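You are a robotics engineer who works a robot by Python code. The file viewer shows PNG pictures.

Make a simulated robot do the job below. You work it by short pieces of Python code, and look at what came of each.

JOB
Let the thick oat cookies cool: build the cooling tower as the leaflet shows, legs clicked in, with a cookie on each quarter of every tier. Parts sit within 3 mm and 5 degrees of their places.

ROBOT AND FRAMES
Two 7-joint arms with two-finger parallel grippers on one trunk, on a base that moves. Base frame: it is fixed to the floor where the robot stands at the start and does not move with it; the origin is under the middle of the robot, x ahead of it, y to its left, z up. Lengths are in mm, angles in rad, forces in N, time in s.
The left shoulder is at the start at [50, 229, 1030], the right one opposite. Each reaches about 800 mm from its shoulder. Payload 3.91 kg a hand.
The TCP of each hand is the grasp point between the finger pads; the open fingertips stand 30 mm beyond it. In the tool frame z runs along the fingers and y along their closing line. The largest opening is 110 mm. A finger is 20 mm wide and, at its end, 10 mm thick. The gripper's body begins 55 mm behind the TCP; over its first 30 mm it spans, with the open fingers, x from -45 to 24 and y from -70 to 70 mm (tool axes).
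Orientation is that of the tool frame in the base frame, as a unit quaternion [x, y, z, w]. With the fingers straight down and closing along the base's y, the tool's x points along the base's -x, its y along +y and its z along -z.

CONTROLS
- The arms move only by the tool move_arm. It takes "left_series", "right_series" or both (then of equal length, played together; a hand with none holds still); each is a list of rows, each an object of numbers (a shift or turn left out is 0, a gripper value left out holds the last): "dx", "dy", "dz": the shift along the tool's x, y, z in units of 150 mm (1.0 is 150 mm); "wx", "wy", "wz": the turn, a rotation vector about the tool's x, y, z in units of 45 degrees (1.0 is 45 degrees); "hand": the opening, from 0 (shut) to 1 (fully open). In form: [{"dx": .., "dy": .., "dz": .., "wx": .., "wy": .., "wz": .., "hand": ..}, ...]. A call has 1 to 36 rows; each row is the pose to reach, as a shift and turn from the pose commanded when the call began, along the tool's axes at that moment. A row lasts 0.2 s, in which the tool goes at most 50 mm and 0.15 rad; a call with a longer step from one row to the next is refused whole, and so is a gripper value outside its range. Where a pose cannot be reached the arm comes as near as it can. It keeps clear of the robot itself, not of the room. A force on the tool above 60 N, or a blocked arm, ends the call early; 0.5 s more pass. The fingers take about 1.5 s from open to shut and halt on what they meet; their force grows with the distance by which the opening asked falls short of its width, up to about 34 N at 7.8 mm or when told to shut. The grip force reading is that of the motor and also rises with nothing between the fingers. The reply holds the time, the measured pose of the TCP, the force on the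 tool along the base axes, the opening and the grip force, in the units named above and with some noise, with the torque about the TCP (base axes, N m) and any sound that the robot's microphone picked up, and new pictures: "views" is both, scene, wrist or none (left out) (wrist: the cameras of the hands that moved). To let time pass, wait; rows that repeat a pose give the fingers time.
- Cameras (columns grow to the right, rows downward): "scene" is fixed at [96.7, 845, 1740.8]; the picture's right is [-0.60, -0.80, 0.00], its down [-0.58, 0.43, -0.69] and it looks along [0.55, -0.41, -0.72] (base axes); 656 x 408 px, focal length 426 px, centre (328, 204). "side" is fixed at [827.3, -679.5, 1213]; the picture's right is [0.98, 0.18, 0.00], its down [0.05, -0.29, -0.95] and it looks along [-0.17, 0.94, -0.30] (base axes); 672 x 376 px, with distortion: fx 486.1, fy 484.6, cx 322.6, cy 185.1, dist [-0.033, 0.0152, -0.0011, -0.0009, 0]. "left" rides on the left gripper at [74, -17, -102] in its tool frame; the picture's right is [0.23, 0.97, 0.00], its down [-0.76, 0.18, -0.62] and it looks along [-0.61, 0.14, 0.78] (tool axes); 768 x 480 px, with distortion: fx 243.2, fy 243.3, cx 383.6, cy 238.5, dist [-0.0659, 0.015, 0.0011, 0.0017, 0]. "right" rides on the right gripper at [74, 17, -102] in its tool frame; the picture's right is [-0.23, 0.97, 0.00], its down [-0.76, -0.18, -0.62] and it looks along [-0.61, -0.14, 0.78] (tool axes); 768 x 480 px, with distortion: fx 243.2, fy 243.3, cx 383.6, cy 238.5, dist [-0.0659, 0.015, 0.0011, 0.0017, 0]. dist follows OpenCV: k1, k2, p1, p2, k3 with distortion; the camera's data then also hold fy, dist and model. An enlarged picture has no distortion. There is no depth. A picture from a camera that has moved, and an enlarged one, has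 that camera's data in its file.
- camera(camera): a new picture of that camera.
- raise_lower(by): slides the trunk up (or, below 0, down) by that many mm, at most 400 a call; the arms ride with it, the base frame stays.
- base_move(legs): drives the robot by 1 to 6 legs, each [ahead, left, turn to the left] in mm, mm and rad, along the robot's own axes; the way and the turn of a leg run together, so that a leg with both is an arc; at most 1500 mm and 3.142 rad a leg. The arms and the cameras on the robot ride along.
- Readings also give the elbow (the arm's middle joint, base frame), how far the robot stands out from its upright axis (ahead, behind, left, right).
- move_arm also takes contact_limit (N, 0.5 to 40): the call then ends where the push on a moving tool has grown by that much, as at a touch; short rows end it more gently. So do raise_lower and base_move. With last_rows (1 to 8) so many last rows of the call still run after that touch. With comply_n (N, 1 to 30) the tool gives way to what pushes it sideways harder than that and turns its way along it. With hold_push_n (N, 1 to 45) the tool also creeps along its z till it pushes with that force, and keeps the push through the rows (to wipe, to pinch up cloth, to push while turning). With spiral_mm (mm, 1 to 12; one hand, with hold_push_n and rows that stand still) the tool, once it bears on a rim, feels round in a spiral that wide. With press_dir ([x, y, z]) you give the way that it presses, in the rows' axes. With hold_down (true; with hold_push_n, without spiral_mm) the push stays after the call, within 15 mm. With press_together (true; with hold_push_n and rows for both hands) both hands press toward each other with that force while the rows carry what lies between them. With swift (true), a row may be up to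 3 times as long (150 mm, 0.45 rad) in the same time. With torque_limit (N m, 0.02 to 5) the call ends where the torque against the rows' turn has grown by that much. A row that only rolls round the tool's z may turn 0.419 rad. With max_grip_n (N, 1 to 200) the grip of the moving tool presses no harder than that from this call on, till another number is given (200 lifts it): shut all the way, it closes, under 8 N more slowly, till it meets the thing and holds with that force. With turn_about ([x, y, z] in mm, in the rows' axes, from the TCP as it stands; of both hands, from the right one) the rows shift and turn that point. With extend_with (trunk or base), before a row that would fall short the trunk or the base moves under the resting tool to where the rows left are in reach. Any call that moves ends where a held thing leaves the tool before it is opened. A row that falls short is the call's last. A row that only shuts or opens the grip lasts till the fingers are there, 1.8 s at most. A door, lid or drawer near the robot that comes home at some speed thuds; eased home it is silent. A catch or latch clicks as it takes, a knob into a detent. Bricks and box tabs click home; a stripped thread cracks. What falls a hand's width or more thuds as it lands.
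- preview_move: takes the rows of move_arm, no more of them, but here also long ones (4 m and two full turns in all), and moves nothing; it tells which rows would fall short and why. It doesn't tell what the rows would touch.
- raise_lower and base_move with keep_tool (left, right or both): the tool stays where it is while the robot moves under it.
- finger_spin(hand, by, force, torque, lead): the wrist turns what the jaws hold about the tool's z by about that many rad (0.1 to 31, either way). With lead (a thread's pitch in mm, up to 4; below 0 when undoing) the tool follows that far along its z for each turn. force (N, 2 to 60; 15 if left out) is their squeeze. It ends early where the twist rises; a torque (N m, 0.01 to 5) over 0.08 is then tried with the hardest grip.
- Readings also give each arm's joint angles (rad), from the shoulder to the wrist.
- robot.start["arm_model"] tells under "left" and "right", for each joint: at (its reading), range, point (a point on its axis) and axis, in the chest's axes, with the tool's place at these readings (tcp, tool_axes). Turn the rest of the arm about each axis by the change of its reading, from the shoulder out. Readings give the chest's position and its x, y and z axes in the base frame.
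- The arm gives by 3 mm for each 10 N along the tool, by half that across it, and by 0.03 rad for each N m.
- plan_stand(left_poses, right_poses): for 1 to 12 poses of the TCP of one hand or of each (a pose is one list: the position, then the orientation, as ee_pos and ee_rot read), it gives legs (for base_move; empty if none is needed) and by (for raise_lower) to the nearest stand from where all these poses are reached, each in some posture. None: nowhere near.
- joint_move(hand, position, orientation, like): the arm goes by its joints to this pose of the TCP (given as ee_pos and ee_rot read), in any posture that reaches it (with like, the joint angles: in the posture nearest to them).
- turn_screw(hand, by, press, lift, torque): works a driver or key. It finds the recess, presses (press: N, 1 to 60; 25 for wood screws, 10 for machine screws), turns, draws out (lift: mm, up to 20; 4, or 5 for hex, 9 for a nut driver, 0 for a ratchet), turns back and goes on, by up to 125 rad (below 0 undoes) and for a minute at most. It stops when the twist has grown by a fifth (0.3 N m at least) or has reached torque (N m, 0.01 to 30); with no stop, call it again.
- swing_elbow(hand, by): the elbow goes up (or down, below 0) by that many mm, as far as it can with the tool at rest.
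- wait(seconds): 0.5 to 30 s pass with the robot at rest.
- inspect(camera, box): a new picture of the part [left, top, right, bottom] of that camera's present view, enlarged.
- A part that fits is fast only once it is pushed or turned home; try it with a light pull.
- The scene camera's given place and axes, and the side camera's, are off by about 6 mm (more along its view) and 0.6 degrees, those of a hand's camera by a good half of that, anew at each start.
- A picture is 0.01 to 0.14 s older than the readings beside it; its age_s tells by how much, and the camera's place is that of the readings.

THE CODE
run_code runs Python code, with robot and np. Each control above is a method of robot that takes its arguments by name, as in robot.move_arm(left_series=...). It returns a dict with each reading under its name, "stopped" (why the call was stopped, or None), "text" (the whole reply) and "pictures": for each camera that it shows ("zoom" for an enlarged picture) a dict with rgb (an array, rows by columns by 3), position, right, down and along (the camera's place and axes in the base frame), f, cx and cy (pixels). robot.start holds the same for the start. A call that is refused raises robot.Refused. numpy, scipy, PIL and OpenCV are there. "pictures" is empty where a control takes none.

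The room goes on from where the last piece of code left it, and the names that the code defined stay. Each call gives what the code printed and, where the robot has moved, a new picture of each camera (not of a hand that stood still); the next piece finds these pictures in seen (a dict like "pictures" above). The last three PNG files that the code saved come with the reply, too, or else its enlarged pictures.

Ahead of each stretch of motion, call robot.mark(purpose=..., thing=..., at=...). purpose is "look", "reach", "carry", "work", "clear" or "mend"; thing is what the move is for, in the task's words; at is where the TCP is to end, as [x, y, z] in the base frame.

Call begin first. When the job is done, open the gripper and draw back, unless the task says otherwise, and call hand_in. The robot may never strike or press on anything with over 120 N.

Request:
begin()

```text
The code runs in /workdir/runs/start0.
time: 0.0
left_ee_pos: [371.1, 330.6, 1166.5]
left_ee_rot: [0.0, 1.0, 0.0, 0.0]
left_wrist_force: [-0.7, -0.4, 0.2]
left_wrist_torque: [-0.01, -0.04, -0.02]
left_width: 109.9
left_gripper_force: 0.2
left_joint angles: [-0.188, 2.375, 0.642, 1.522, 2.384, -1.868, 0.431]
left_elbow: [106.8, 433.4, 1254.7]
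right_ee_pos: [416.5, 27.1, 1173.3]
right_ee_rot: [0.0, 1.0, 0.0, 0.0]
right_wrist_force: [0.2, 0.5, 0.4]
right_wrist_torque: [0.01, 0.0, 0.01]
right_width: 110.0
right_gripper_force: 0.1
right_joint angles: [2.246, 0.003, -1.449, 0.984, -1.03, 2.011, -1.993]
right_elbow: [291.4, -209.8, 1223.2]
trunk travel left (down, up): [-250.0, 253.0]
robot x, y, heading: [1.6, 1.4, -0.004]
stands out: [461.0, 295.0, 508.0, 295.0]
chest position: [-1.1, -0.6, 1030.3]
chest axes: [[1.0, 0.0, 0.0], [0.0, 1.0, 0.0], [0.0, 0.0, 1.0]]
at 0 s; pictures: scene, right, left, side
```

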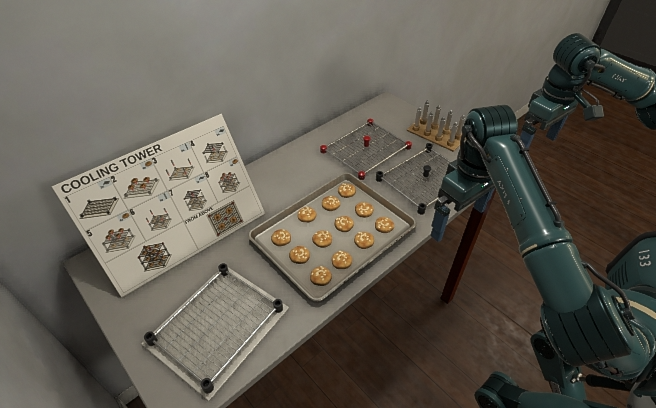

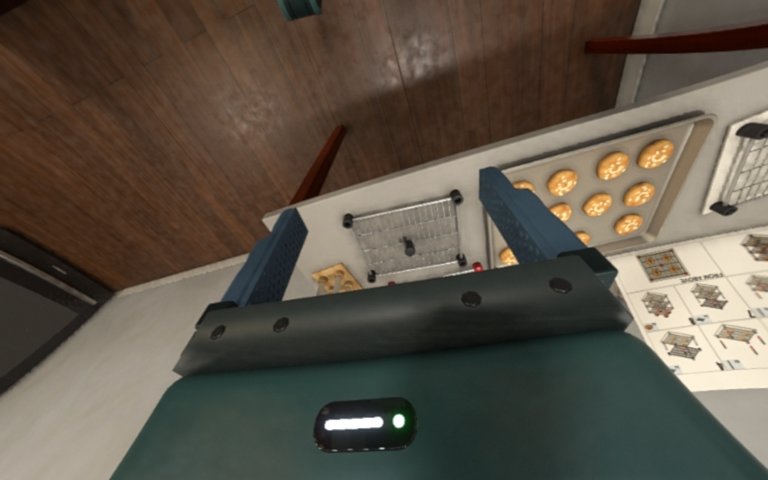

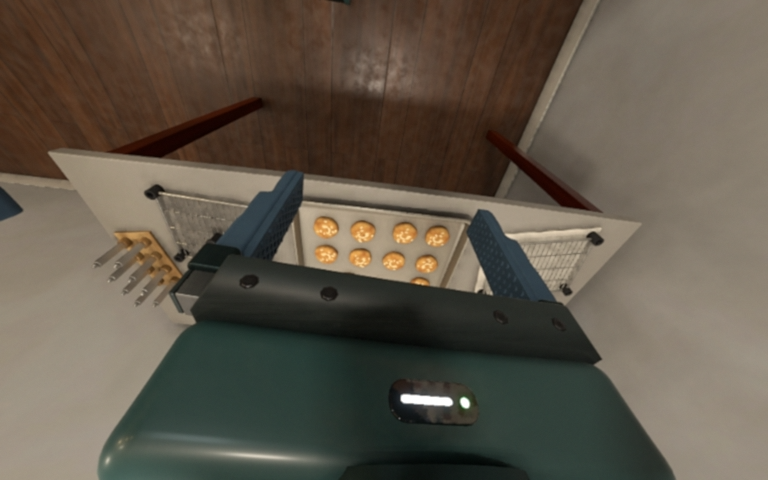

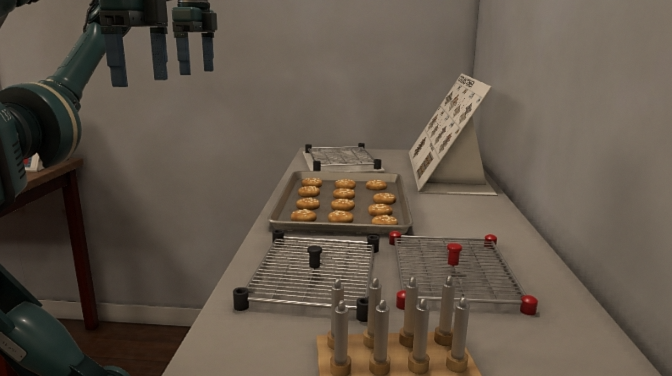

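```python
from PIL import Image
import cv2
def save(p, name, scale=1):
    im=Image.fromarray(p['rgb'].astype(np.uint8))
    if scale!=1: im=im.resize((int(im.width*scale),int(im.height*scale)),Image.LANCZOS)
    im.save(name)
r=robot.inspect(camera='scene', box=[40,105,275,305])
print(r['text'])
z=r['pictures']['zoom']; print(z['rgb'].shape, {k:v for k,v in z.items() if k!='rgb'})
save(z,'leaf.png')
print(robot.start.keys())
print({k:{kk:vv for kk,vv in v.items() if kk!='rgb'} for k,v in robot.start['pictures'].items()})
print(robot.start['arm_model'])
```

```text
2.04 times; it has an f, cx and cy of its own
(408, 656, 3) {'position': array([  96.7,  845. , 1740.8]), 'right': array([-0.5986, -0.8011,  0.    ]), 'down': array([-0.5797,  0.4332, -0.6901]), 'along': array([ 0.5528, -0.4131, -0.7237]), 'f': 868.4, 'cx': 669.1, 'cy': 202.0, 'age_s': 0.02}
dict_keys(['stopped', 'text', 'time', 'left_ee_pos', 'left_ee_rot', 'left_wrist_force', 'left_wrist_torque', 'left_width', 'left_gripper_force', 'left_joint angles', 'left_elbow', 'right_ee_pos', 'right_ee_rot', 'right_wrist_force', 'right_wrist_torque', 'right_width', 'right_gripper_force', 'right_joint angles', 'right_elbow', 'trunk travel left (down, up)', 'robot x, y, heading', 'stands out', 'chest position', 'chest axes', 'pictures', 'arm_model'])
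{'scene': {'position': array([  96.7,  845. , 1740.8]), 'right': array([-0.5986, -0.8011,  0.    ]), 'down': array([-0.5797,  0.4332, -0.6901]), 'along': array([ 0.5528, -0.4131, -0.7237]), 'f': 425.7, 'cx': 328.0, 'cy': 204.0, 'age_s': 0.02}, 'right': {'position': array([ 342.3,   44.7, 1274.8]), 'right': array([0.2266, 0.974 , 0.001 ]), 'down': array([ 0.7615, -0.1778,  0.6234]), 'along': array([ 0.6072, -0.1406, -0.782 ]), 'f': 243.2, 'cx': 383.6, 'cy': 238.5, 'fy': 243.3, 'dist': array([-0.0659,  0.015 ,  0.0011,  0.0017,  0.    ]), 'model': 'radial', 'age_s': 0.048}, 'left': {'position': array([ 296. ,  312.4, 1268.3]), 'right': array([-2.292e-01,  9.734e-01, -2.000e-04]), 'down': array([0.7617, 0.1796, 0.6226]), 'along': array([ 0.606 ,  0.1426, -0.7826]), 'f': 243.2, 'cx': 383.6, 'cy': 238.5, 'fy': 243.3, 'dist': array([-0.0659,  0.015 ,  0.0011,  0.0017,  0.    ]), 'model': 'radial', 'age_s': 0.021}, 'side': {'position': array([ 827.3, -679.5, 1213. ]), 'right': array([0.9834, 0.1815, 0.    ]), 'down': array([ 0.0539, -0.2919, -0.9549]), 'along': array([-0.1733,  0.9391, -0.2968]), 'f': 486.1, 'cx': 322.6, 'cy': 185.1, 'fy': 484.6, 'dist': array([-0.033 ,  0.0152, -0.0011, -0.0009,  0.    ]), 'model': 'radial', 'age_s': 0.032}}
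{'left': {'at': [-0.18815, 2.37539, 0.64263, 1.52228, 2.38342, -1.86698, 0.4304], 'range': [[-1.15192, 2.96706], [-0.40143, 2.56563], [-2.56563, 2.56563], [0.03491, 2.51327], [-2.86234, 2.86234], [-2.00713, 2.00713], [-3.00197, 3.00197]], 'point': [[50.0, 164.6, 0.0], [50.0, 229.0, 0.0], [62.5, 293.5, 65.8], [109.1, 435.3, 224.6], [194.4, 411.4, 266.6], [371.8, 330.3, 326.2], [371.9, 330.3, 271.2]], 'axis': [[0.0, -1.0, 0.0], [0.9823, 0.0, -0.1871], [-0.1348, -0.6934, -0.7078], [0.4848, 0.5769, -0.6574], [-0.8697, 0.3977, -0.2924], [-0.4158, -0.9094, -0.0003], [-0.0006, 0.0, 1.0]], 'slides': [False, False, False, False, False, False, False], 'tcp': [371.9, 330.3, 136.2], 'tool_axes': [[-1.0, -0.0016, -0.0006], [-0.0016, 1.0, 0.0], [0.0006, 0.0, -1.0]]}, 'right': {'at': [2.24554, 0.00279, -1.44915, 0.98471, -1.02887, 2.00992, -1.99282], 'range': [[-1.15192, 2.96706], [-0.40143, 2.56563], [-2.56563, 2.56563], [0.03491, 2.51327], [-2.86234, 2.86234], [-2.00713, 2.00713], [-3.00197, 3.00197]], 'point': [[50.0, -164.6, 0.0], [50.0, -229.0, 0.0], [122.6, -229.3, 58.1], [290.6, -210.0, 195.6], [340.0, -141.8, 245.8], [415.6, 26.6, 332.7], [415.6, 26.6, 277.7]], 'axis': [[0.0, -1.0, 0.0], [0.6247, 0.0, -0.7809], [0.7809, -0.0027, 0.6247], [-0.6203, -0.1214, 0.7749], [0.3706, 0.8254, 0.4259], [-0.9122, 0.4097, -0.0004], [0.0007, 0.0005, -1.0]], 'slides': [False, False, False, False, False, False, False], 'tcp': [415.7, 26.7, 142.7], 'tool_axes': [[-1.0, 0.0002, -0.0007], [0.0002, 1.0, 0.0005], [0.0007, 0.0005, -1.0]]}}
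at 0 s; pictures: leaf.png
```

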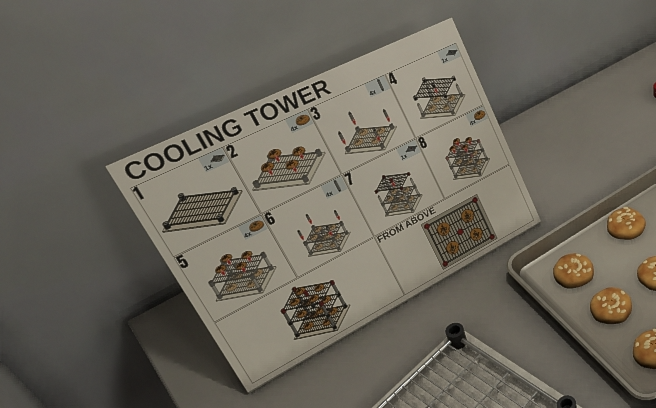

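```python
def zoom(cam, box, name=None):
    r=robot.inspect(camera=cam, box=[float(b) for b in box])
    z=r['pictures']['zoom']
    if name: save(z,name)
    return z
def mosaic(zs, name, cols=2, scale=1):
    ims=[z['rgb'] if isinstance(z,dict) else z for z in zs]
    h=max(i.shape[0] for i in ims); w=max(i.shape[1] for i in ims)
    rows=(len(ims)+cols-1)//cols
    M=np.zeros((rows*h,cols*w,3),np.uint8)
    for k,i in enumerate(ims):
        M[(k//cols)*h:(k//cols)*h+i.shape[0],(k%cols)*w:(k%cols)*w+i.shape[1]]=i
    im=Image.fromarray(M)
    if scale!=1: im=im.resize((int(im.width*scale),int(im.height*scale)),Image.LANCZOS)
    im.save(name)
def cbox(cx,cy,w,h): return [cx-w/2,cy-h/2,cx+w/2,cy+h/2]
zs=[zoom('scene',cbox(*c,109,68)) for c in [(110,190),(188,158),(130,232),(205,195)]]
mosaic(zs,'m1.png',2,1.3)
zs=[zoom('scene',cbox(*c,109,68)) for c in [(155,255),(222,218)]]
mosaic(zs,'m2.png',2,1.3)
```

```text
at 0 s; pictures: m1.png, m2.png
```

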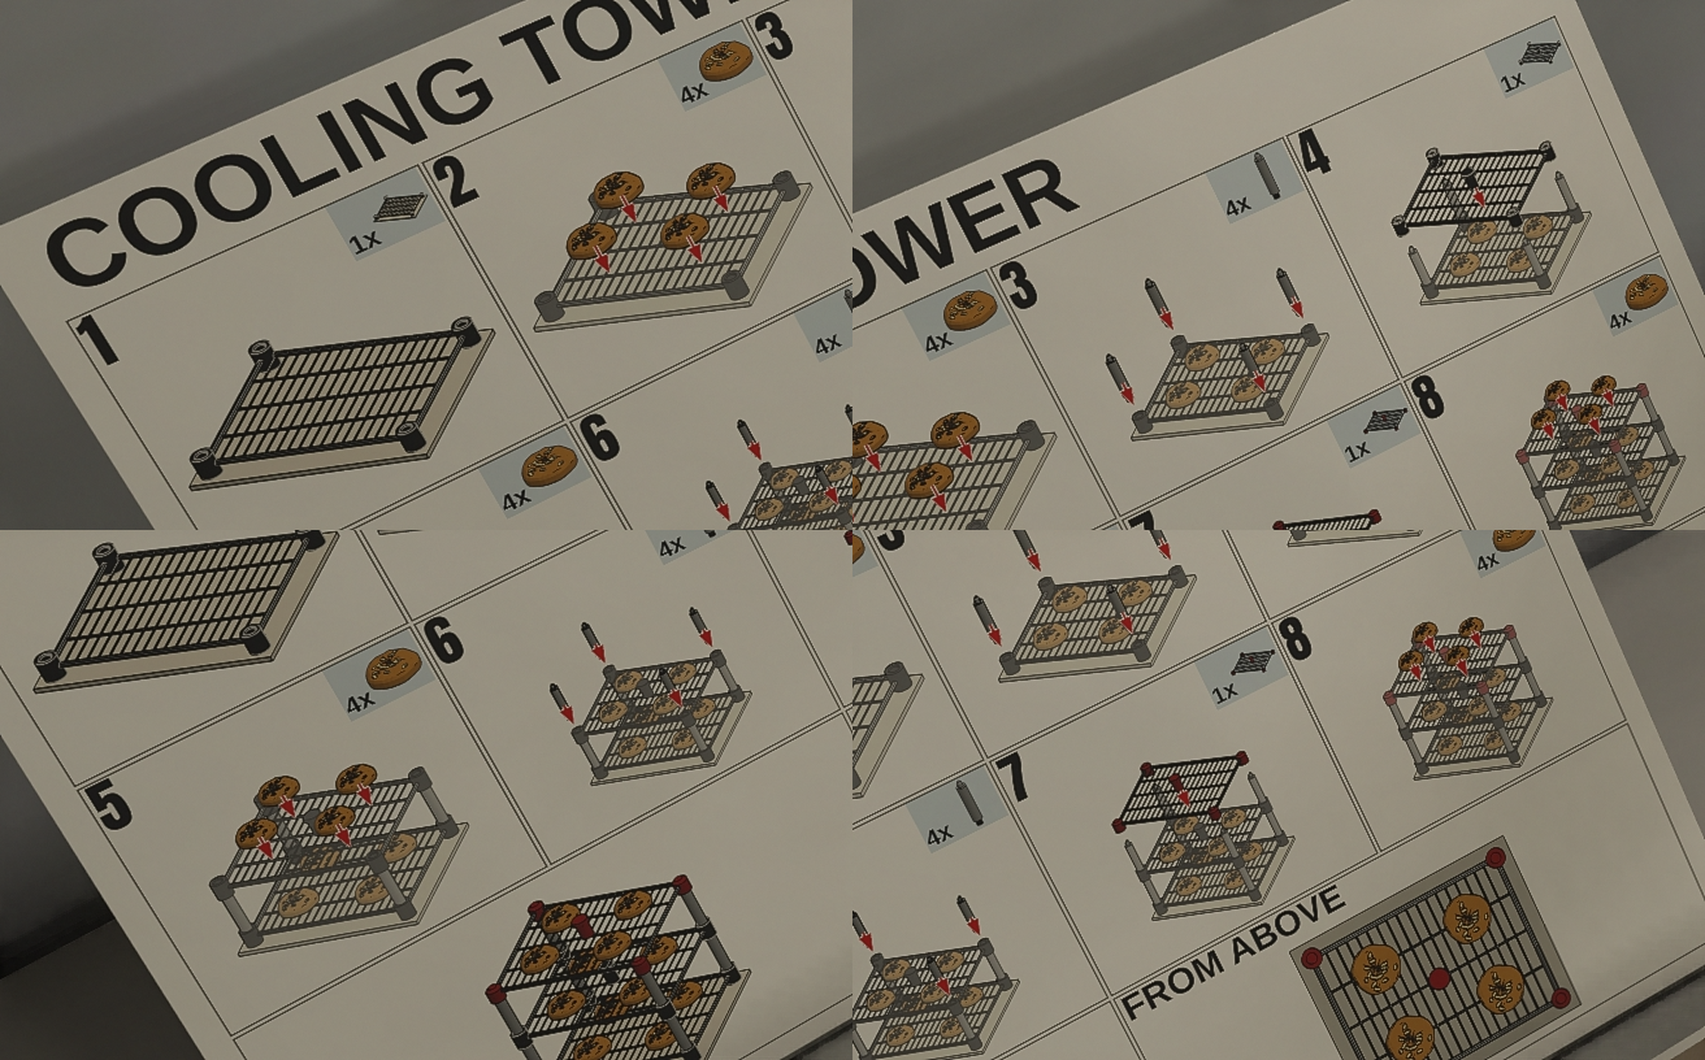

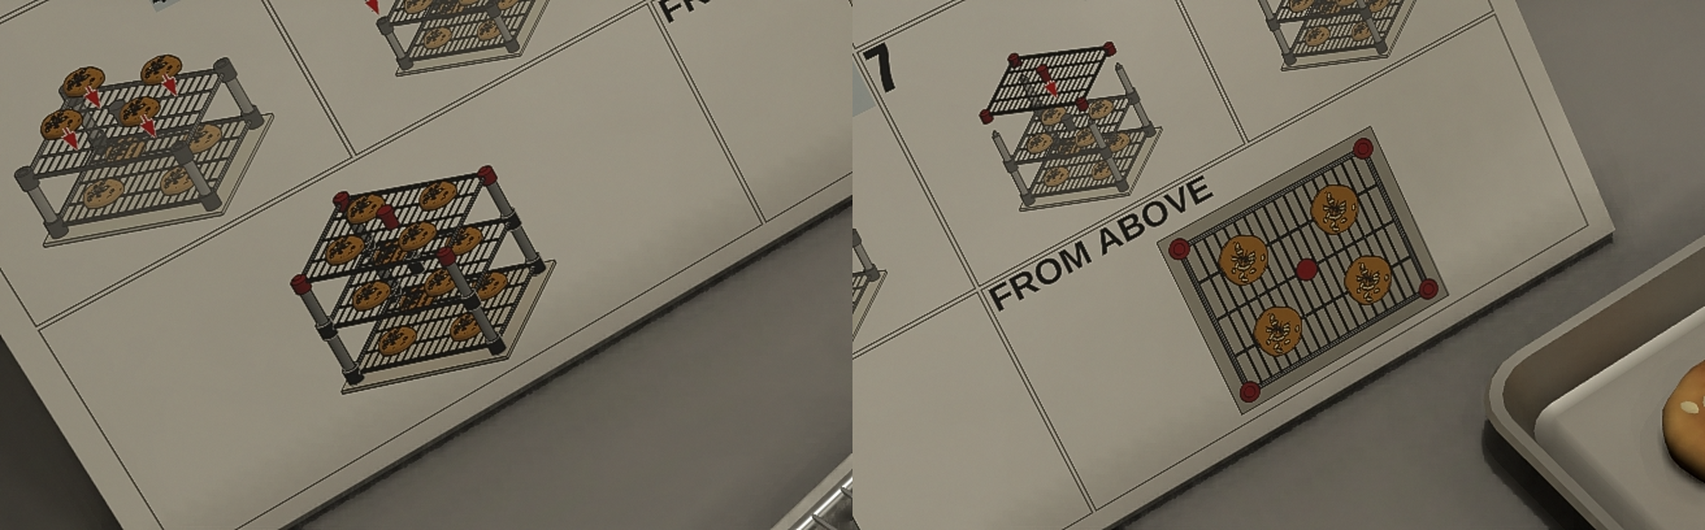

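```python
Z={}
Z['s_base']=zoom('scene',cbox(215,330,218,136))
Z['s_tray']=zoom('scene',cbox(333,238,218,136))
Z['s_tiers']=zoom('scene',cbox(390,160,164,102))
Z['s_legs']=zoom('scene',cbox(435,128,109,68))
mosaic([Z[k] for k in ['s_base','s_tray','s_tiers','s_legs']],'m1.png',2,1.3)
Z['d_base']=zoom('side',cbox(343,157,112,63))
Z['d_tray']=zoom('side',cbox(343,200,168,94))
Z['d_tiers']=zoom('side',cbox(385,275,336,188))
Z['d_legs']=zoom('side',cbox(400,322,190,106))
mosaic([Z[k] for k in ['d_base','d_tray','d_tiers','d_legs']],'m2.png',2,1.3)
```

```text
at 0 s; pictures: m1.png, m2.png
```

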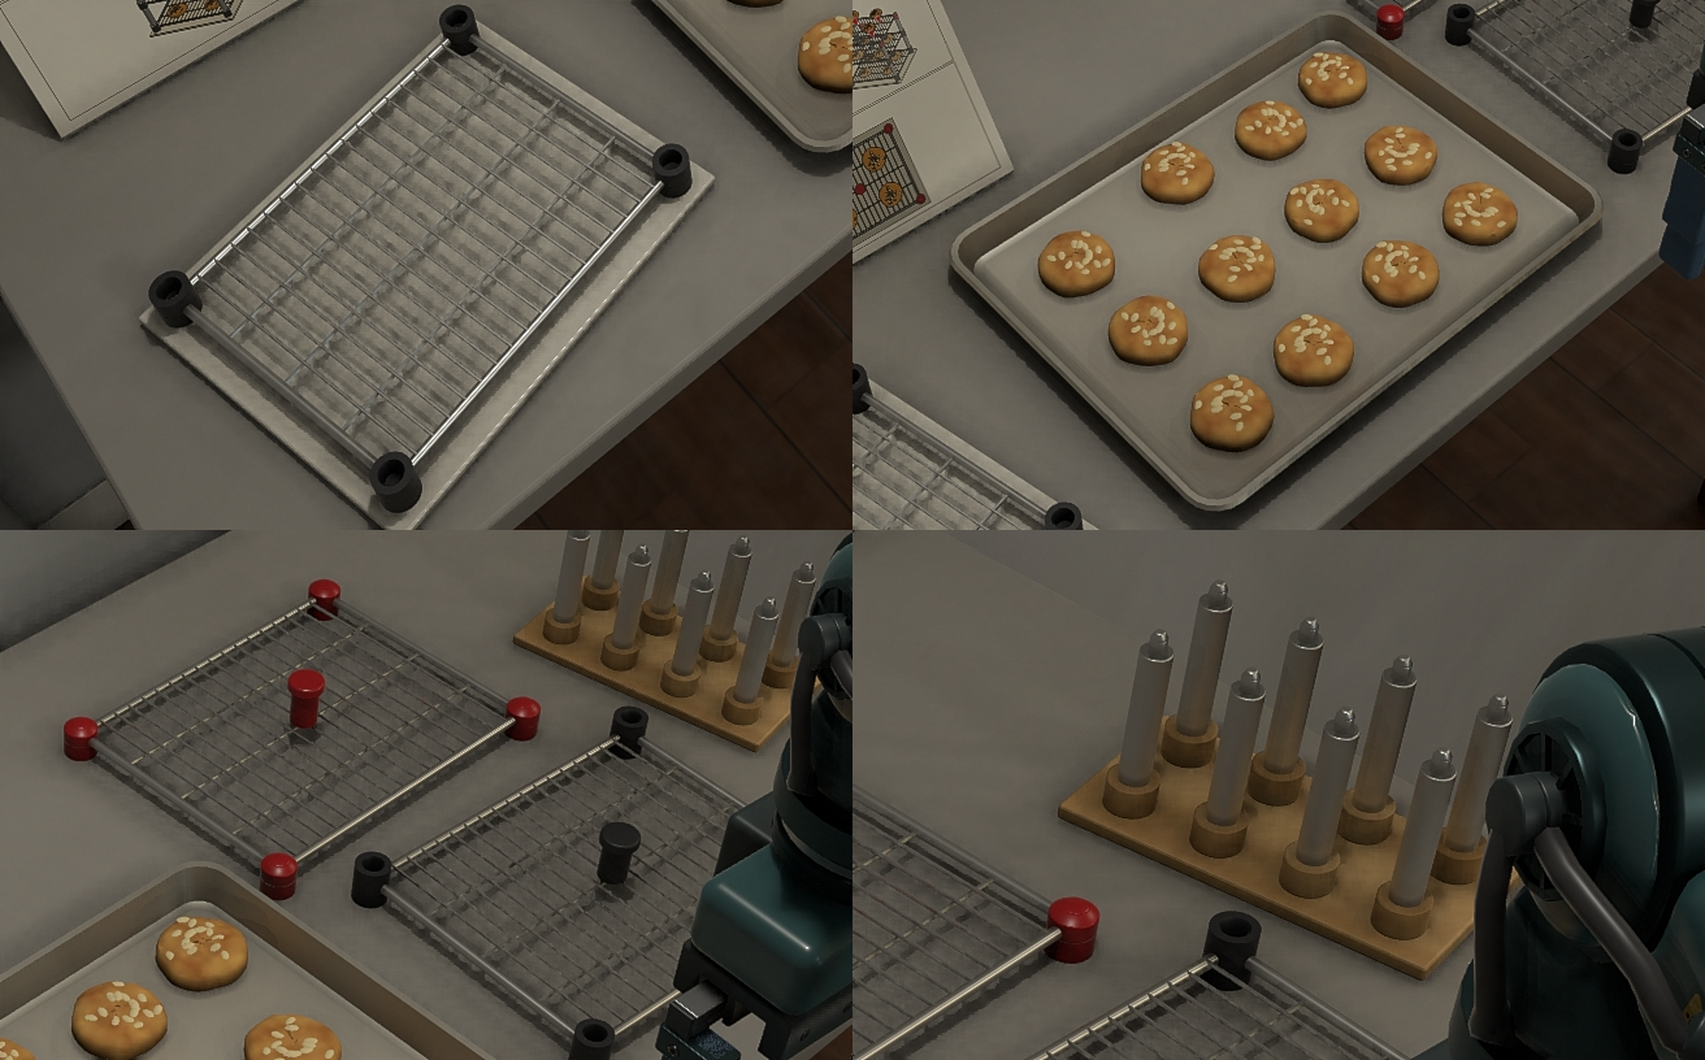

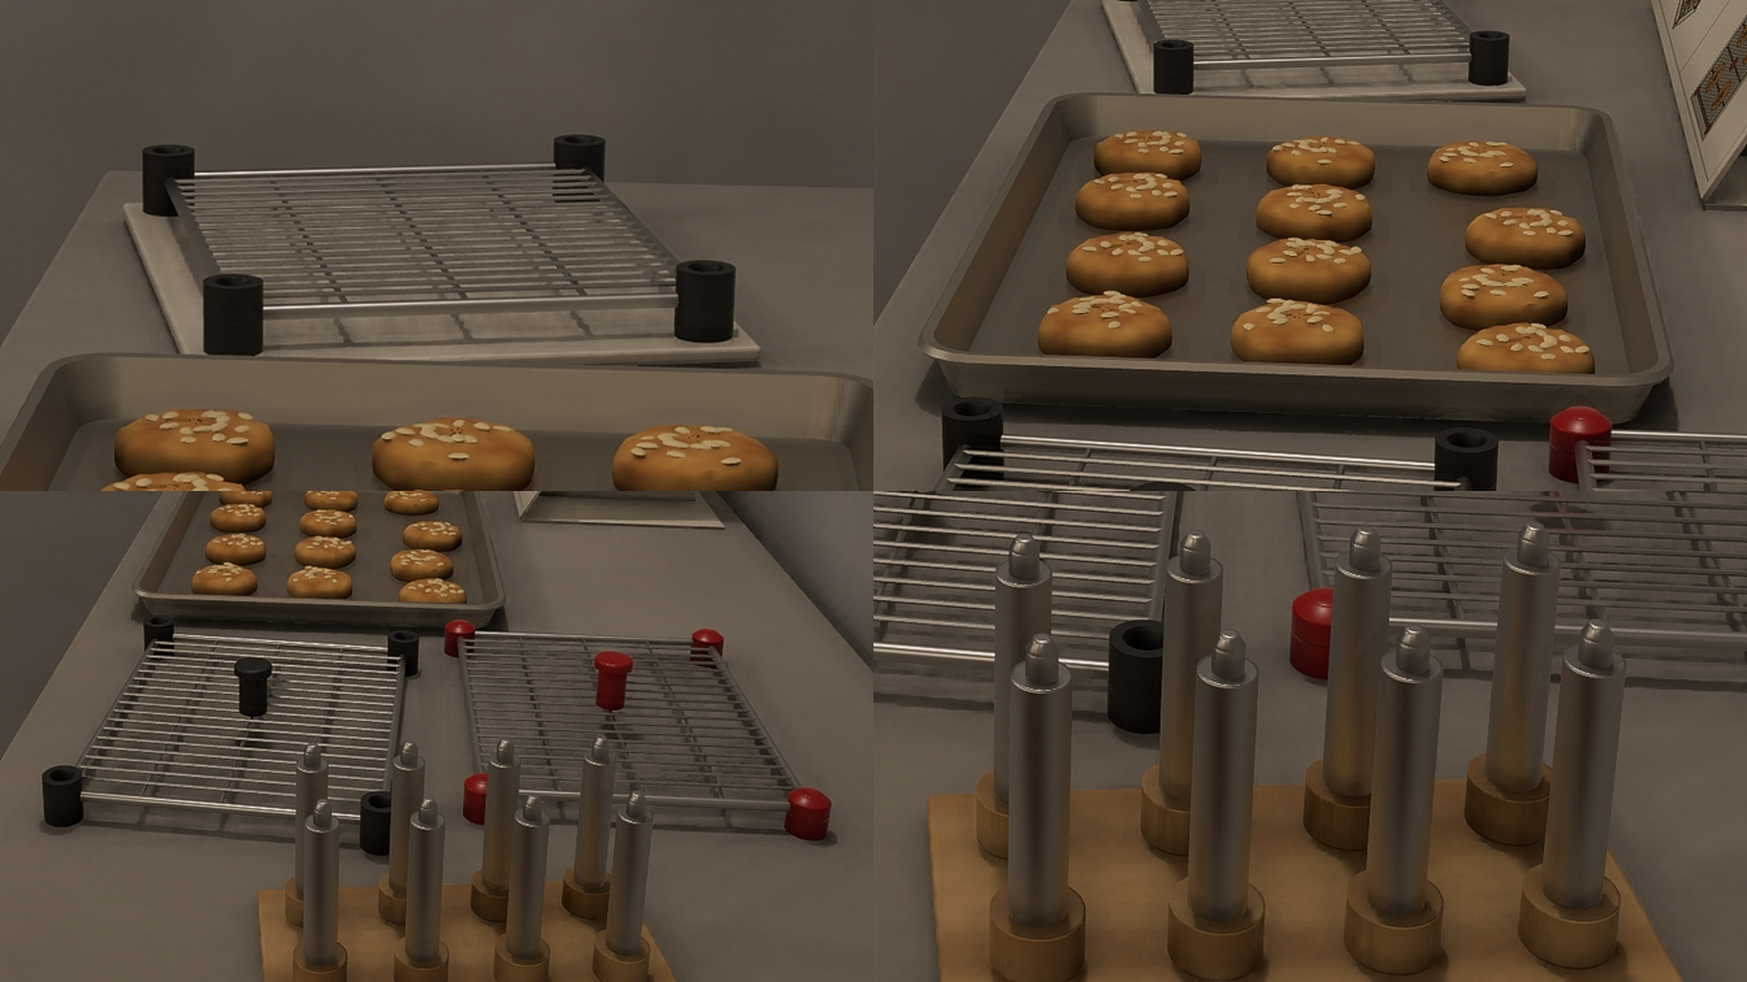

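```python
from scipy.spatial.transform import Rotation as Rot
from scipy.optimize import least_squares
def camR(p):
    M=np.array([p['right'],p['down'],p['along']],float).T
    U,S,Vt=np.linalg.svd(M); return U@Vt
def Kof(p): return np.array([[p['f'],0,p['cx']],[0,p.get('fy',p['f']),p['cy']],[0,0,1.]])
def norm_xy(p,uv):
    d=p.get('dist',None)
    pts=np.array(uv,float).reshape(-1,1,2)
    if d is None: return (pts[:,0]-[p['cx'],p['cy']])/[p['f'],p.get('fy',p['f'])]
    return cv2.undistortPointsIter(pts,Kof(p),np.array(d,float),None,None,(3,50,1e-9))[:,0]
def ray(p,uv):
    n=norm_xy(p,uv)[0]; d=camR(p)@np.array([n[0],n[1],1.]); return np.array(p['position'],float),d/np.linalg.norm(d)
def proj(p,X):
    X=np.array(X,float).reshape(-1,3); c=(X-p['position'])@camR(p)
    d=p.get('dist',None)
    uv,_=cv2.projectPoints(c.reshape(-1,1,3),np.zeros(3),np.zeros(3),Kof(p),np.zeros(5) if d is None else np.array(d,float))
    return uv[:,0]
def tri(obs):
    A=np.zeros((3,3));b=np.zeros(3);rs=[ray(p,uv) for p,uv in obs]
    for o,d in rs:
        M=np.eye(3)-np.outer(d,d);A+=M;b+=M@o
    X=np.linalg.solve(A,b)
    return X,[float(np.linalg.norm(np.cross(X-o,d))) for o,d in rs]
def onz(p,uv,z):
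    o,d=ray(p,uv); return o+d*(z-o[2])/d[2]
np.set_printoptions(precision=1,suppress=True,linewidth=160)
def ms(u,v,col,row): return (u/1.3-656*col, v/1.3-408*row)
def md(u,v,col,row): return (u/1.3-672*col, v/1.3-Z['d_base']['rgb'].shape[0]*row)
print([Z[k]['rgb'].shape for k in Z])
pairs={
'b_xp_ym':((Z['s_base'],ms(458,17,0,0)),(Z['d_base'],md(706,267,0,0))),
'b_xm_ym':((Z['s_base'],ms(671,159,0,0)),(Z['d_base'],md(233,281,0,0))),
'b_xp_yp':((Z['s_base'],ms(171,289,0,0)),(Z['d_base'],md(579,140,0,0))),
'b_xm_yp':((Z['s_base'],ms(392,471,0,0)),(Z['d_base'],md(168,150,0,0))),
'redknob':((Z['s_tiers'],ms(307,682,0,1)),(Z['d_tiers'],md(614,659,0,1))),
'blkknob':((Z['s_tiers'],ms(620,835,0,1)),(Z['d_tiers'],md(253,665,0,1))),
'k_xp_yp':((Z['s_tiers'],ms(372,864,0,1)),(Z['d_tiers'],md(403,637,0,1))),
'k_xp_ym':((Z['s_tiers'],ms(630,718,0,1)),(Z['d_tiers'],md(379,801,0,1))),
'k_xm_yp':((Z['s_tiers'],ms(594,1033,0,1)),(Z['d_tiers'],md(158,623,0,1))),
'r_xp_yp':((Z['s_tiers'],ms(81,727,0,1)),(Z['d_tiers'],md(708,634,0,1))),
'r_xp_ym':((Z['s_tiers'],ms(324,589,0,1)),(Z['d_tiers'],md(809,796,0,1))),
'r_xm_yp':((Z['s_tiers'],ms(279,864,0,1)),(Z['d_tiers'],md(460,626,0,1))),
'leg_a0':((Z['s_legs'],ms(1160,632,1,1)),(Z['d_legs'],md(1532,525,1,1))),
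'leg_a3':((Z['s_legs'],ms(1444,751,1,1)),(Z['d_legs'],md(1024,535,1,1))),
'leg_b0':((Z['s_legs'],ms(1220,582,1,1)),(Z['d_legs'],md(1598,622,1,1))),
'leg_b3':((Z['s_legs'],ms(1500,697,1,1)),(Z['d_legs'],md(1041,635,1,1))),
}
P={}
for k,o in pairs.items():
    X,e=tri(o);P[k]=X;print(k,X,np.round(e,1))
```

```text
[(408, 656, 3), (408, 656, 3), (408, 656, 3), (408, 656, 3), (378, 672, 3), (378, 672, 3), (378, 672, 3), (378, 672, 3)]
b_xp_ym [740.7 683.9 870.5] [4.4 4.4]
b_xm_ym [573.2 629.6 870.6] [4.5 4.5]
b_xp_yp [670.8 897.1 869.8] [4.5 4.5]
b_xm_yp [504.1 841.9 870.5] [5. 5.]
redknob [910.   76.6 883.4] [2.4 2.4]
blkknob [688.5  24.3 884.5] [4.1 4.1]
k_xp_yp [773.3 139.  861.8] [4.1 4.1]
k_xp_ym [779.1 -83.5 861.2] [4.1 4.1]
k_xm_yp [597.6 131.5 861.6] [5. 5.]
r_xp_yp [986.6 196.5 855.9] [2.4 2.4]
r_xp_ym [1009.2  -25.1  854.5] [2.2 2.2]
r_xm_yp [811.2 178.8 856.3] [3.5 3.5]
leg_a0 [ 885.2 -129.3  933.2] [3. 3.]
leg_a3 [ 753.3 -161.1  933.8] [3.4 3.4]
leg_b0 [ 897.6 -178.2  933.1] [2.5 2.5]
leg_b3 [ 765.2 -209.5  933.5] [3.6 3.6]
at 0 s; pictures: none, as the robot has not moved
```

```python
S0=robot.start['pictures']
a=zoom('scene',[380,180,656,408]); b=zoom('side',[0,0,336,376]); c=zoom('scene',[400,20,656,260]); d=zoom('side',[90,0,240,95])
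mosaic([a,b,c,d],'m1.png',2,1.3)
Z['r_blk']=zoom('right',cbox(405,240,160,100)); Z['r_base']=zoom('right',[608,110,768,230])
Z['l_legs']=zoom('left',cbox(150,245,200,135)); Z['l_base']=zoom('left',cbox(545,260,150,94))
mosaic([Z[k] for k in ['r_blk','r_base','l_legs','l_base']],'m2.png',2,1.1)
```

```text
at 0 s; pictures: m1.png, m2.png
```

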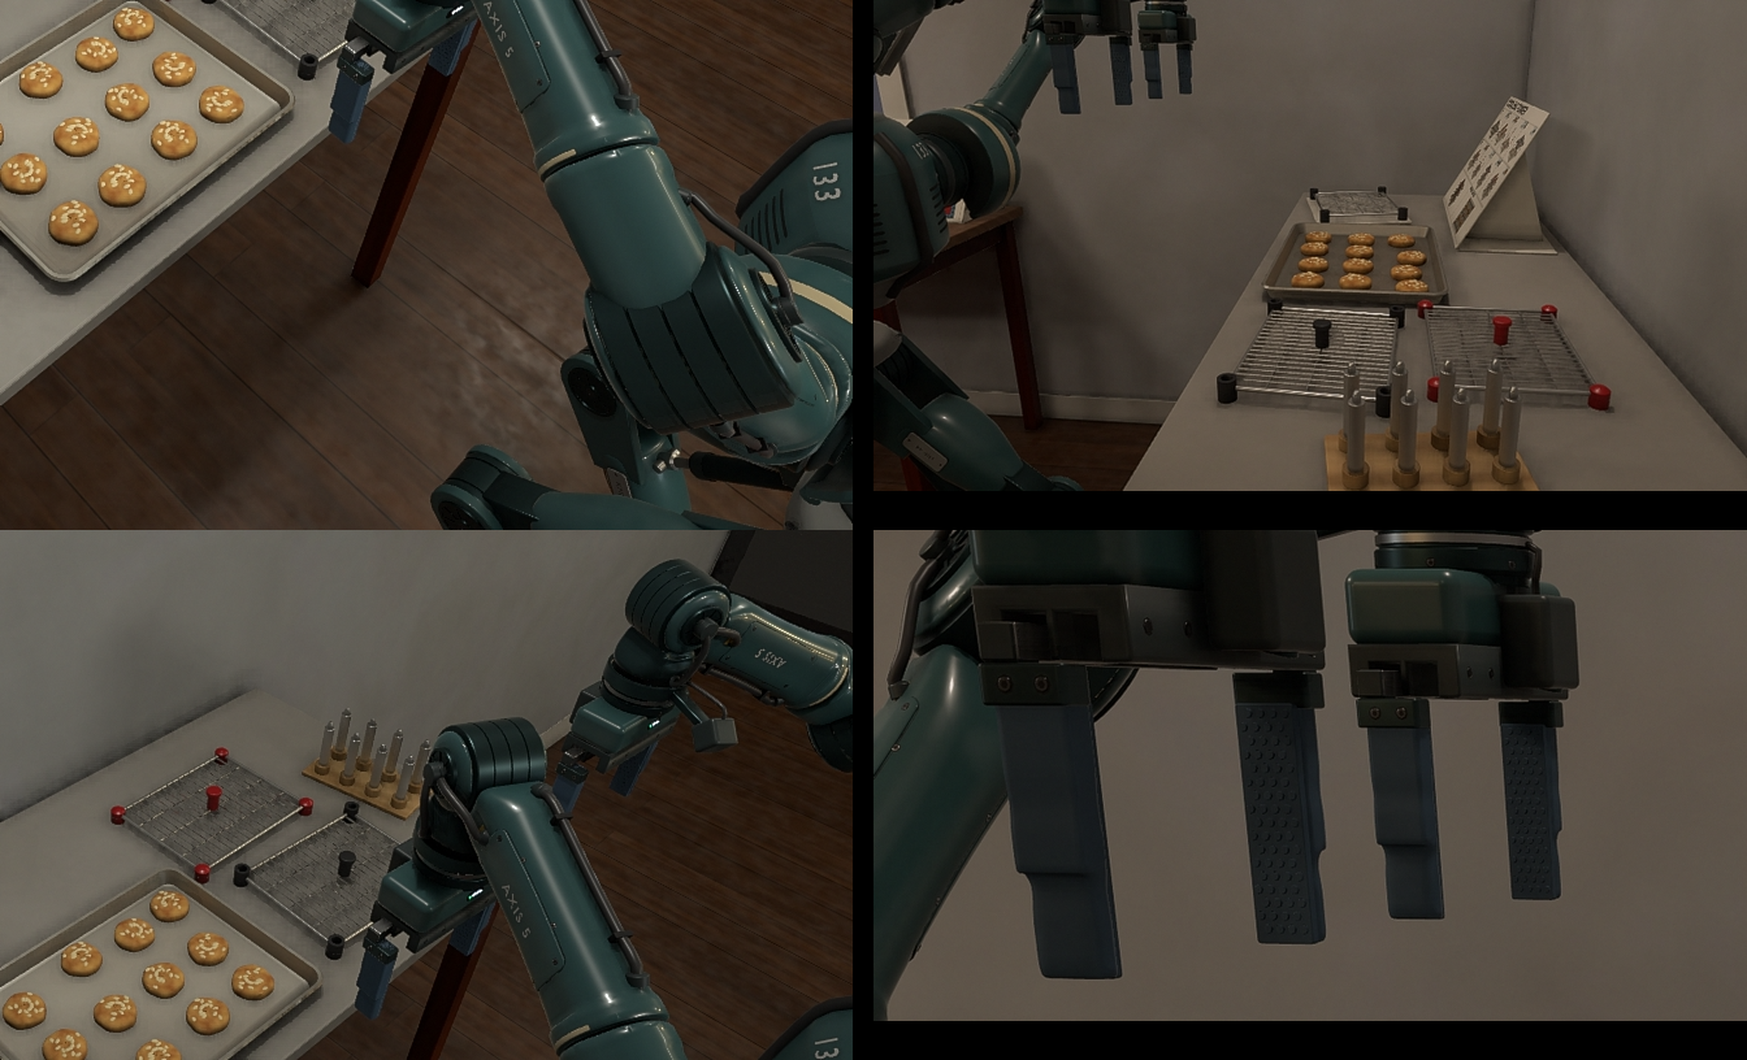

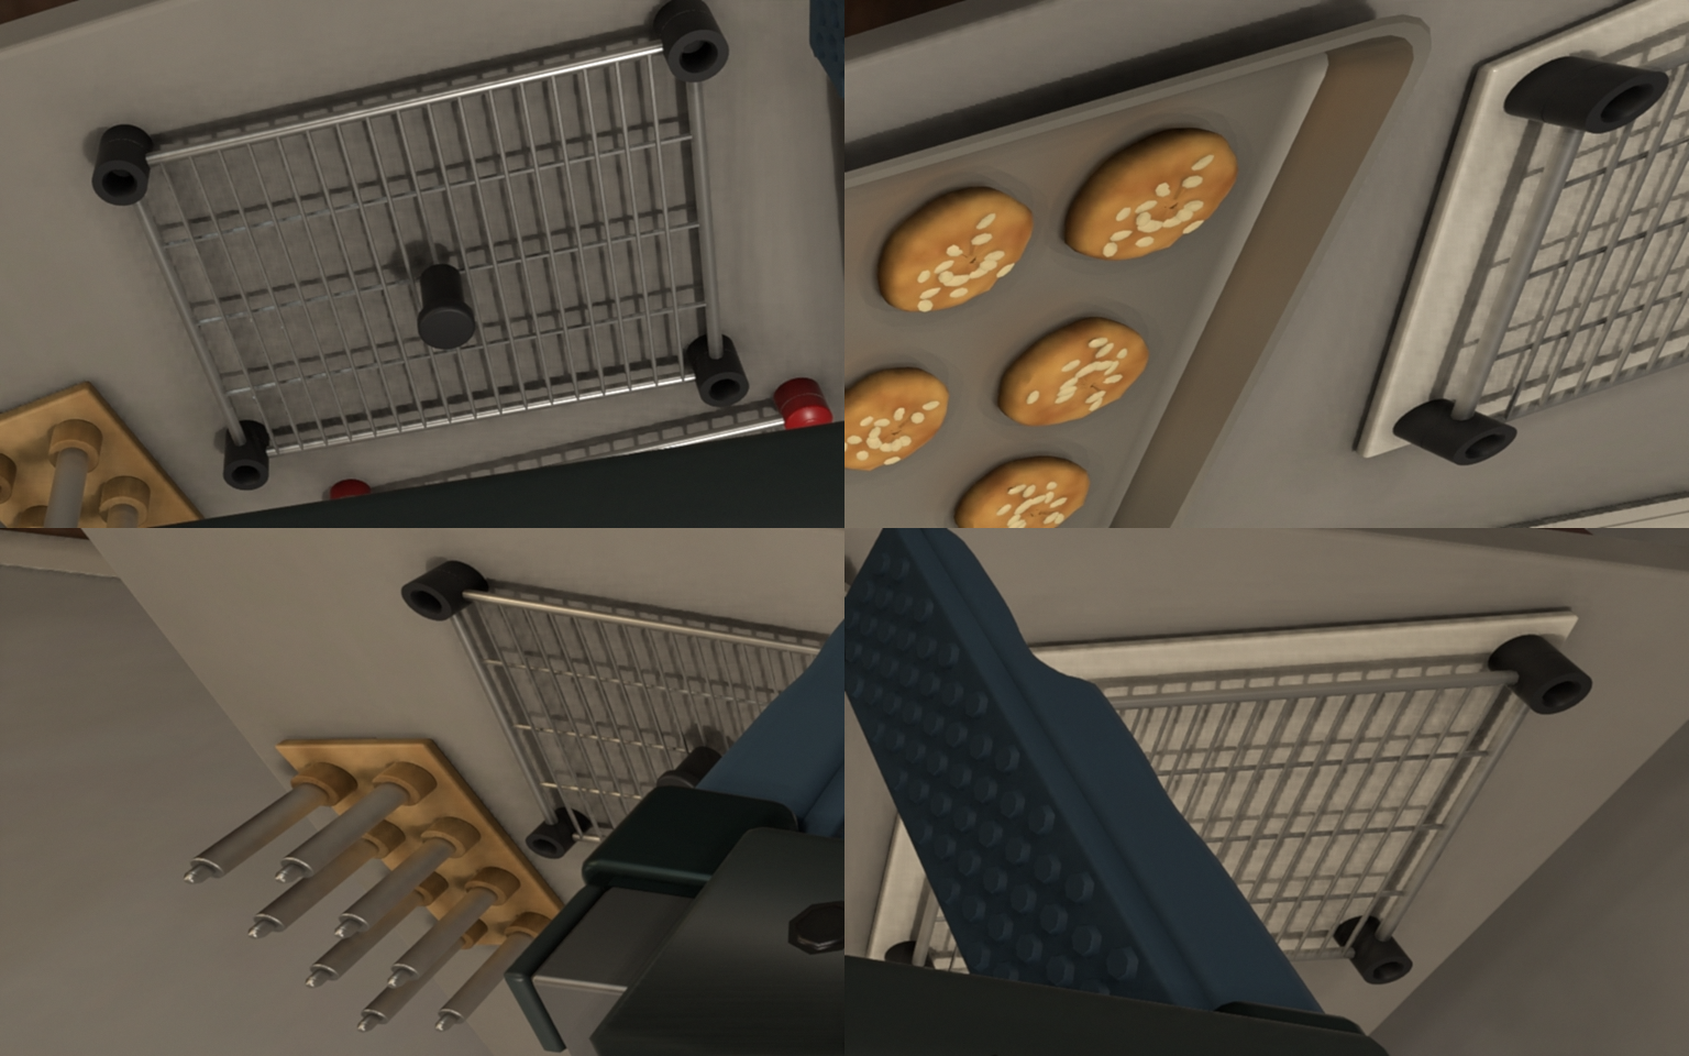

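```python
zt=838
sc=S0['scene'];sd=S0['side'];lc=S0['left'];rc=S0['right']
for n,p,uv in [('far left',sc,(64,261)),('far right',sc,(386,92)),('front a',sc,(232,405)),('front b',sc,(430,238)),('L corner right',lc,(48,153)),('L corner left',lc,(640,225)),('R corner',rc,(263,220)),('left edge',sc,(150,405))]:
    print(n,onz(p,uv,zt))
for n,p,uv in [('leg foot',sc,(446,302)),('leg foot L1',lc,(261,103)),('leg foot L2',lc,(490,136)),('skirting left',lc,(500,190)),('skirting left',lc,(583,0)),('skirting side',sd,(60,315)),('skirting side',sd,(190,325)),('other table leg',sd,(91,328))]:
    print(n,onz(p,uv,0))
# knees
for z in (300,400,500,600,700): print(z,onz(sc,(478,392),z),onz(sc,(535,345),z),onz(lc,(340,2),z),onz(rc,(300,18),z))
# cookies
ck=[(1333,72),(1400,149),(1480,208),(1271,124),(1322,204),(1400,267),(1177,167),(1237,262),(1314,344),(1077,258),(1148,324),(1231,406)]
for c in ck: print(onz(Z['s_tray'],ms(c[0],c[1]+5,1,0),852))
for c in [(1335,8),(1603,205),(1215,508),(950,252)]: print('tray',onz(Z['s_tray'],ms(*c,1,0),862))
for uv in [(121,296),(264,213)]: print('leaflet',onz(sc,uv,zt))
```

```text
far left [1033.  1001.7  838. ]
far right [1135.5 -214.5  838. ]
front a [452.9 821.  838. ]
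front b [517.6 183.8 838. ]
L corner right [ 573.1 -272.   838. ]
L corner left [455.9 950.1 838. ]
R corner [ 570.2 -280.7  838. ]
left edge [552.1 953.7 838. ]
leg foot [ 596.6 -211.1    0. ]
leg foot L1 [ 612.2 -211.7    0. ]
leg foot L2 [507.  915.8   0. ]
skirting left [ 770.5 1120.4    0. ]
skirting left [ -56.3 1023.7    0. ]
skirting side [-689.4  981.6    0. ]
skirting side [ -75.2 1020.6    0. ]
other table leg [-486.7  916.9    0. ]
300 [217.  138.9 300. ] [ 202.2 -152.3  300. ] [203.4 156.2 300. ] [ 195.6 -185.4  300. ]
400 [208.7 187.9 400. ] [194.9 -83.  400. ] [212.9 172.4 400. ] [ 210.6 -161.8  400. ]
500 [200.3 236.9 500. ] [187.6 -13.8 500. ] [222.5 188.5 500. ] [ 225.7 -138.2  500. ]
600 [192.  285.9 600. ] [180.2  55.4 600. ] [232.1 204.6 600. ] [ 240.7 -114.6  600. ]
700 [183.6 334.9 700. ] [172.9 124.6 700. ] [241.6 220.8 700. ] [255.8 -91.  700. ]
[789.1 257.7 852. ]
[697.  268.5 852. ]
[619.5 259.9 852. ]
[773.6 328.7 852. ]
[689.3 347.1 852. ]
[612.4 339.7 852. ]
[779.9 409.2 852. ]
[682.8 426.5 852. ]
[596.6 426.8 852. ]
[751.6 512.6 852. ]
[675.6 505.1 852. ]
[590.1 499.2 852. ]
tray [841.1 214.7 862. ]
tray [567.4 192.3 862. ]
tray [534.1 551.7 862. ]
tray [804.4 580.8 862. ]
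leaflet [840.  917.4 838. ]
leaflet [867.8 498.3 838. ]
at 0 s; pictures: none, as the robot has not moved
```

```python
np.set_printoptions(precision=3,suppress=True,linewidth=160)
for i in range(4):
    r=robot.camera(camera='left'); p=r['pictures']['left']; print(r.keys() if i==0 else '',p['position'],p['right'],p['along'])
print(r['text'])
z=zoom('scene',cbox(224,219,60,38),'m1.png')
z2=zoom('scene',cbox(190,148,50,31));z3=zoom('scene',cbox(180,172,50,31))
mosaic([z2,z3],'m2.png')
```

```text
dict_keys(['stopped', 'text', 'taken', 'pictures']) [ 296.   312.4 1268.3] [-0.229  0.973 -0.   ] [ 0.606  0.143 -0.783]
 [ 296.   312.4 1268.3] [-0.229  0.973 -0.   ] [ 0.606  0.143 -0.783]
 [ 296.   312.4 1268.3] [-0.229  0.973 -0.   ] [ 0.606  0.143 -0.783]
 [ 296.   312.4 1268.3] [-0.229  0.973 -0.   ] [ 0.606  0.143 -0.783]
taken
at 0 s; pictures: m1.png, m2.png
```

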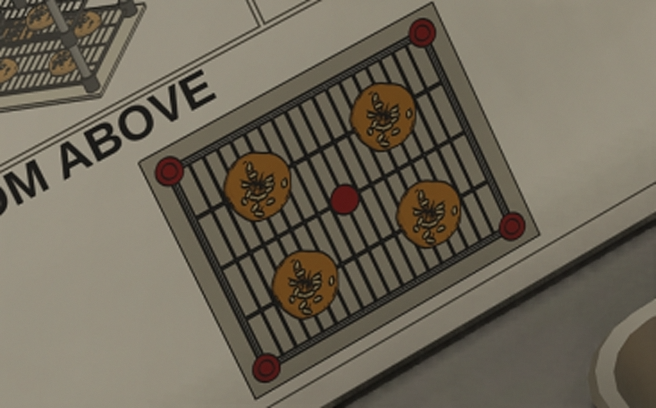

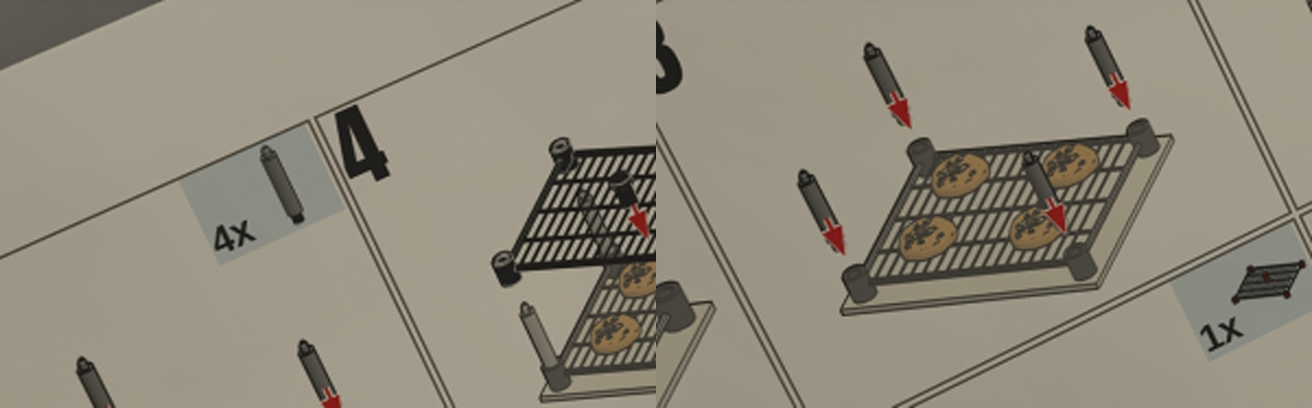

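```python
H=cv2.getPerspectiveTransform(np.float32([[169.5,171],[422,32.5],[511.5,226],[266,368.5]]),np.float32([[-112,88],[112,88],[112,-88],[-112,-88]]))
print(cv2.perspectiveTransform(np.float32([[[344.5,199.5],[257.5,186],[384,117],[429,213.5],[306,284.5],[138,163],[433,2],[540,234],[256,399],[224,186],[291,186]]]),H)[0])
from scipy.ndimage import map_coordinates, gaussian_filter
CE={k:np.zeros(6) for k in ['scene','side','left','right']}   # camera errors in camera axes: t(mm), r(rad)
def corr(p,cam,e=None):
    e=CE[cam] if e is None else e
    R=camR(p); R2=R@Rot.from_rotvec(e[3:]).as_matrix()
    q=dict(p); q['position']=np.array(p['position'])+R@e[:3]; q['right'],q['down'],q['along']=R2.T
    return q
LAST={k:S0[k] for k in S0}
def zoom_at(cam,X,half_mm=30,minw=None):
    p=corr(LAST[cam],cam); uv=proj(p,X)[0]; d=np.dot(np.array(X)-p['position'],p['along'])
    h,w=p['rgb'].shape[:2]
    bw=max(w/6.,2*half_mm*p['f']/d*w/h); bh=bw*h/w
    cx=np.clip(uv[0],bw/2,w-bw/2);cy=np.clip(uv[1],bh/2,h-bh/2)
    z=zoom(cam,cbox(cx,cy,bw,bh)); z['cam']=cam; return z
def circ(X,r,n=48):
    a=np.linspace(0,2*np.pi,n,endpoint=False); return np.array(X)+np.c_[r*np.cos(a),r*np.sin(a),0*a]
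def crop(z,uv,half,out=300):
    M=np.float32([[out/2/half,0,out/2-uv[0]*out/2/half],[0,out/2/half,out/2-uv[1]*out/2/half]])
    return cv2.warpAffine(z['rgb'].astype(np.uint8),M,(out,out),flags=cv2.INTER_CUBIC),M
def gam(im,g=0.6): return (255*(im/255.)**g).astype(np.uint8)
P['k_xm_ym']=P['k_xm_yp']+P['k_xp_ym']-P['k_xp_yp']; P['r_xm_ym']=P['r_xm_yp']+P['r_xp_ym']-P['r_xp_yp']
vis={'scene':['b_xp_ym','b_xm_ym','b_xp_yp','b_xm_yp','k_xp_yp','k_xp_ym','k_xm_yp','blkknob'],
'side':['b_xp_ym','b_xm_ym','b_xp_yp','b_xm_yp','k_xp_yp','k_xm_ym','k_xm_yp','blkknob'],
'right':['b_xp_ym','b_xm_ym','k_xp_yp','k_xp_ym','k_xm_yp','k_xm_ym','blkknob'],
'left':['b_xp_yp','b_xm_yp','k_xm_ym','k_xp_ym']}
tiles=[];T0=[]
for cam in vis:
    for k in vis[cam]:
        z=zoom_at(cam,P[k]); uv=proj(z,P[k])[0]; d=np.dot(P[k]-z['position'],z['along']); half=30*z['f']/d
        im,M=crop(z,uv,half,240); im=gam(im)
        cv2.putText(im,f'{len(tiles)} {cam} {k}',(2,12),0,0.45,(0,255,0),1)
        tiles.append(im);T0.append((cam,k,z,M))
mosaic(tiles,'m1.png',7)
```

```text
[[  -0.2     -0.191]
 [ -56.685   43.722]
 [  55.88    42.72 ]
 [  55.703  -44.524]
 [ -55.967  -44.929]
 [-130.608  105.4  ]
 [ 130.368  105.488]
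 [ 130.492 -105.955]
 [-129.132 -105.413]
 [ -79.803   56.725]
 [ -33.355   30.599]]
at 0 s; pictures: m1.png
```

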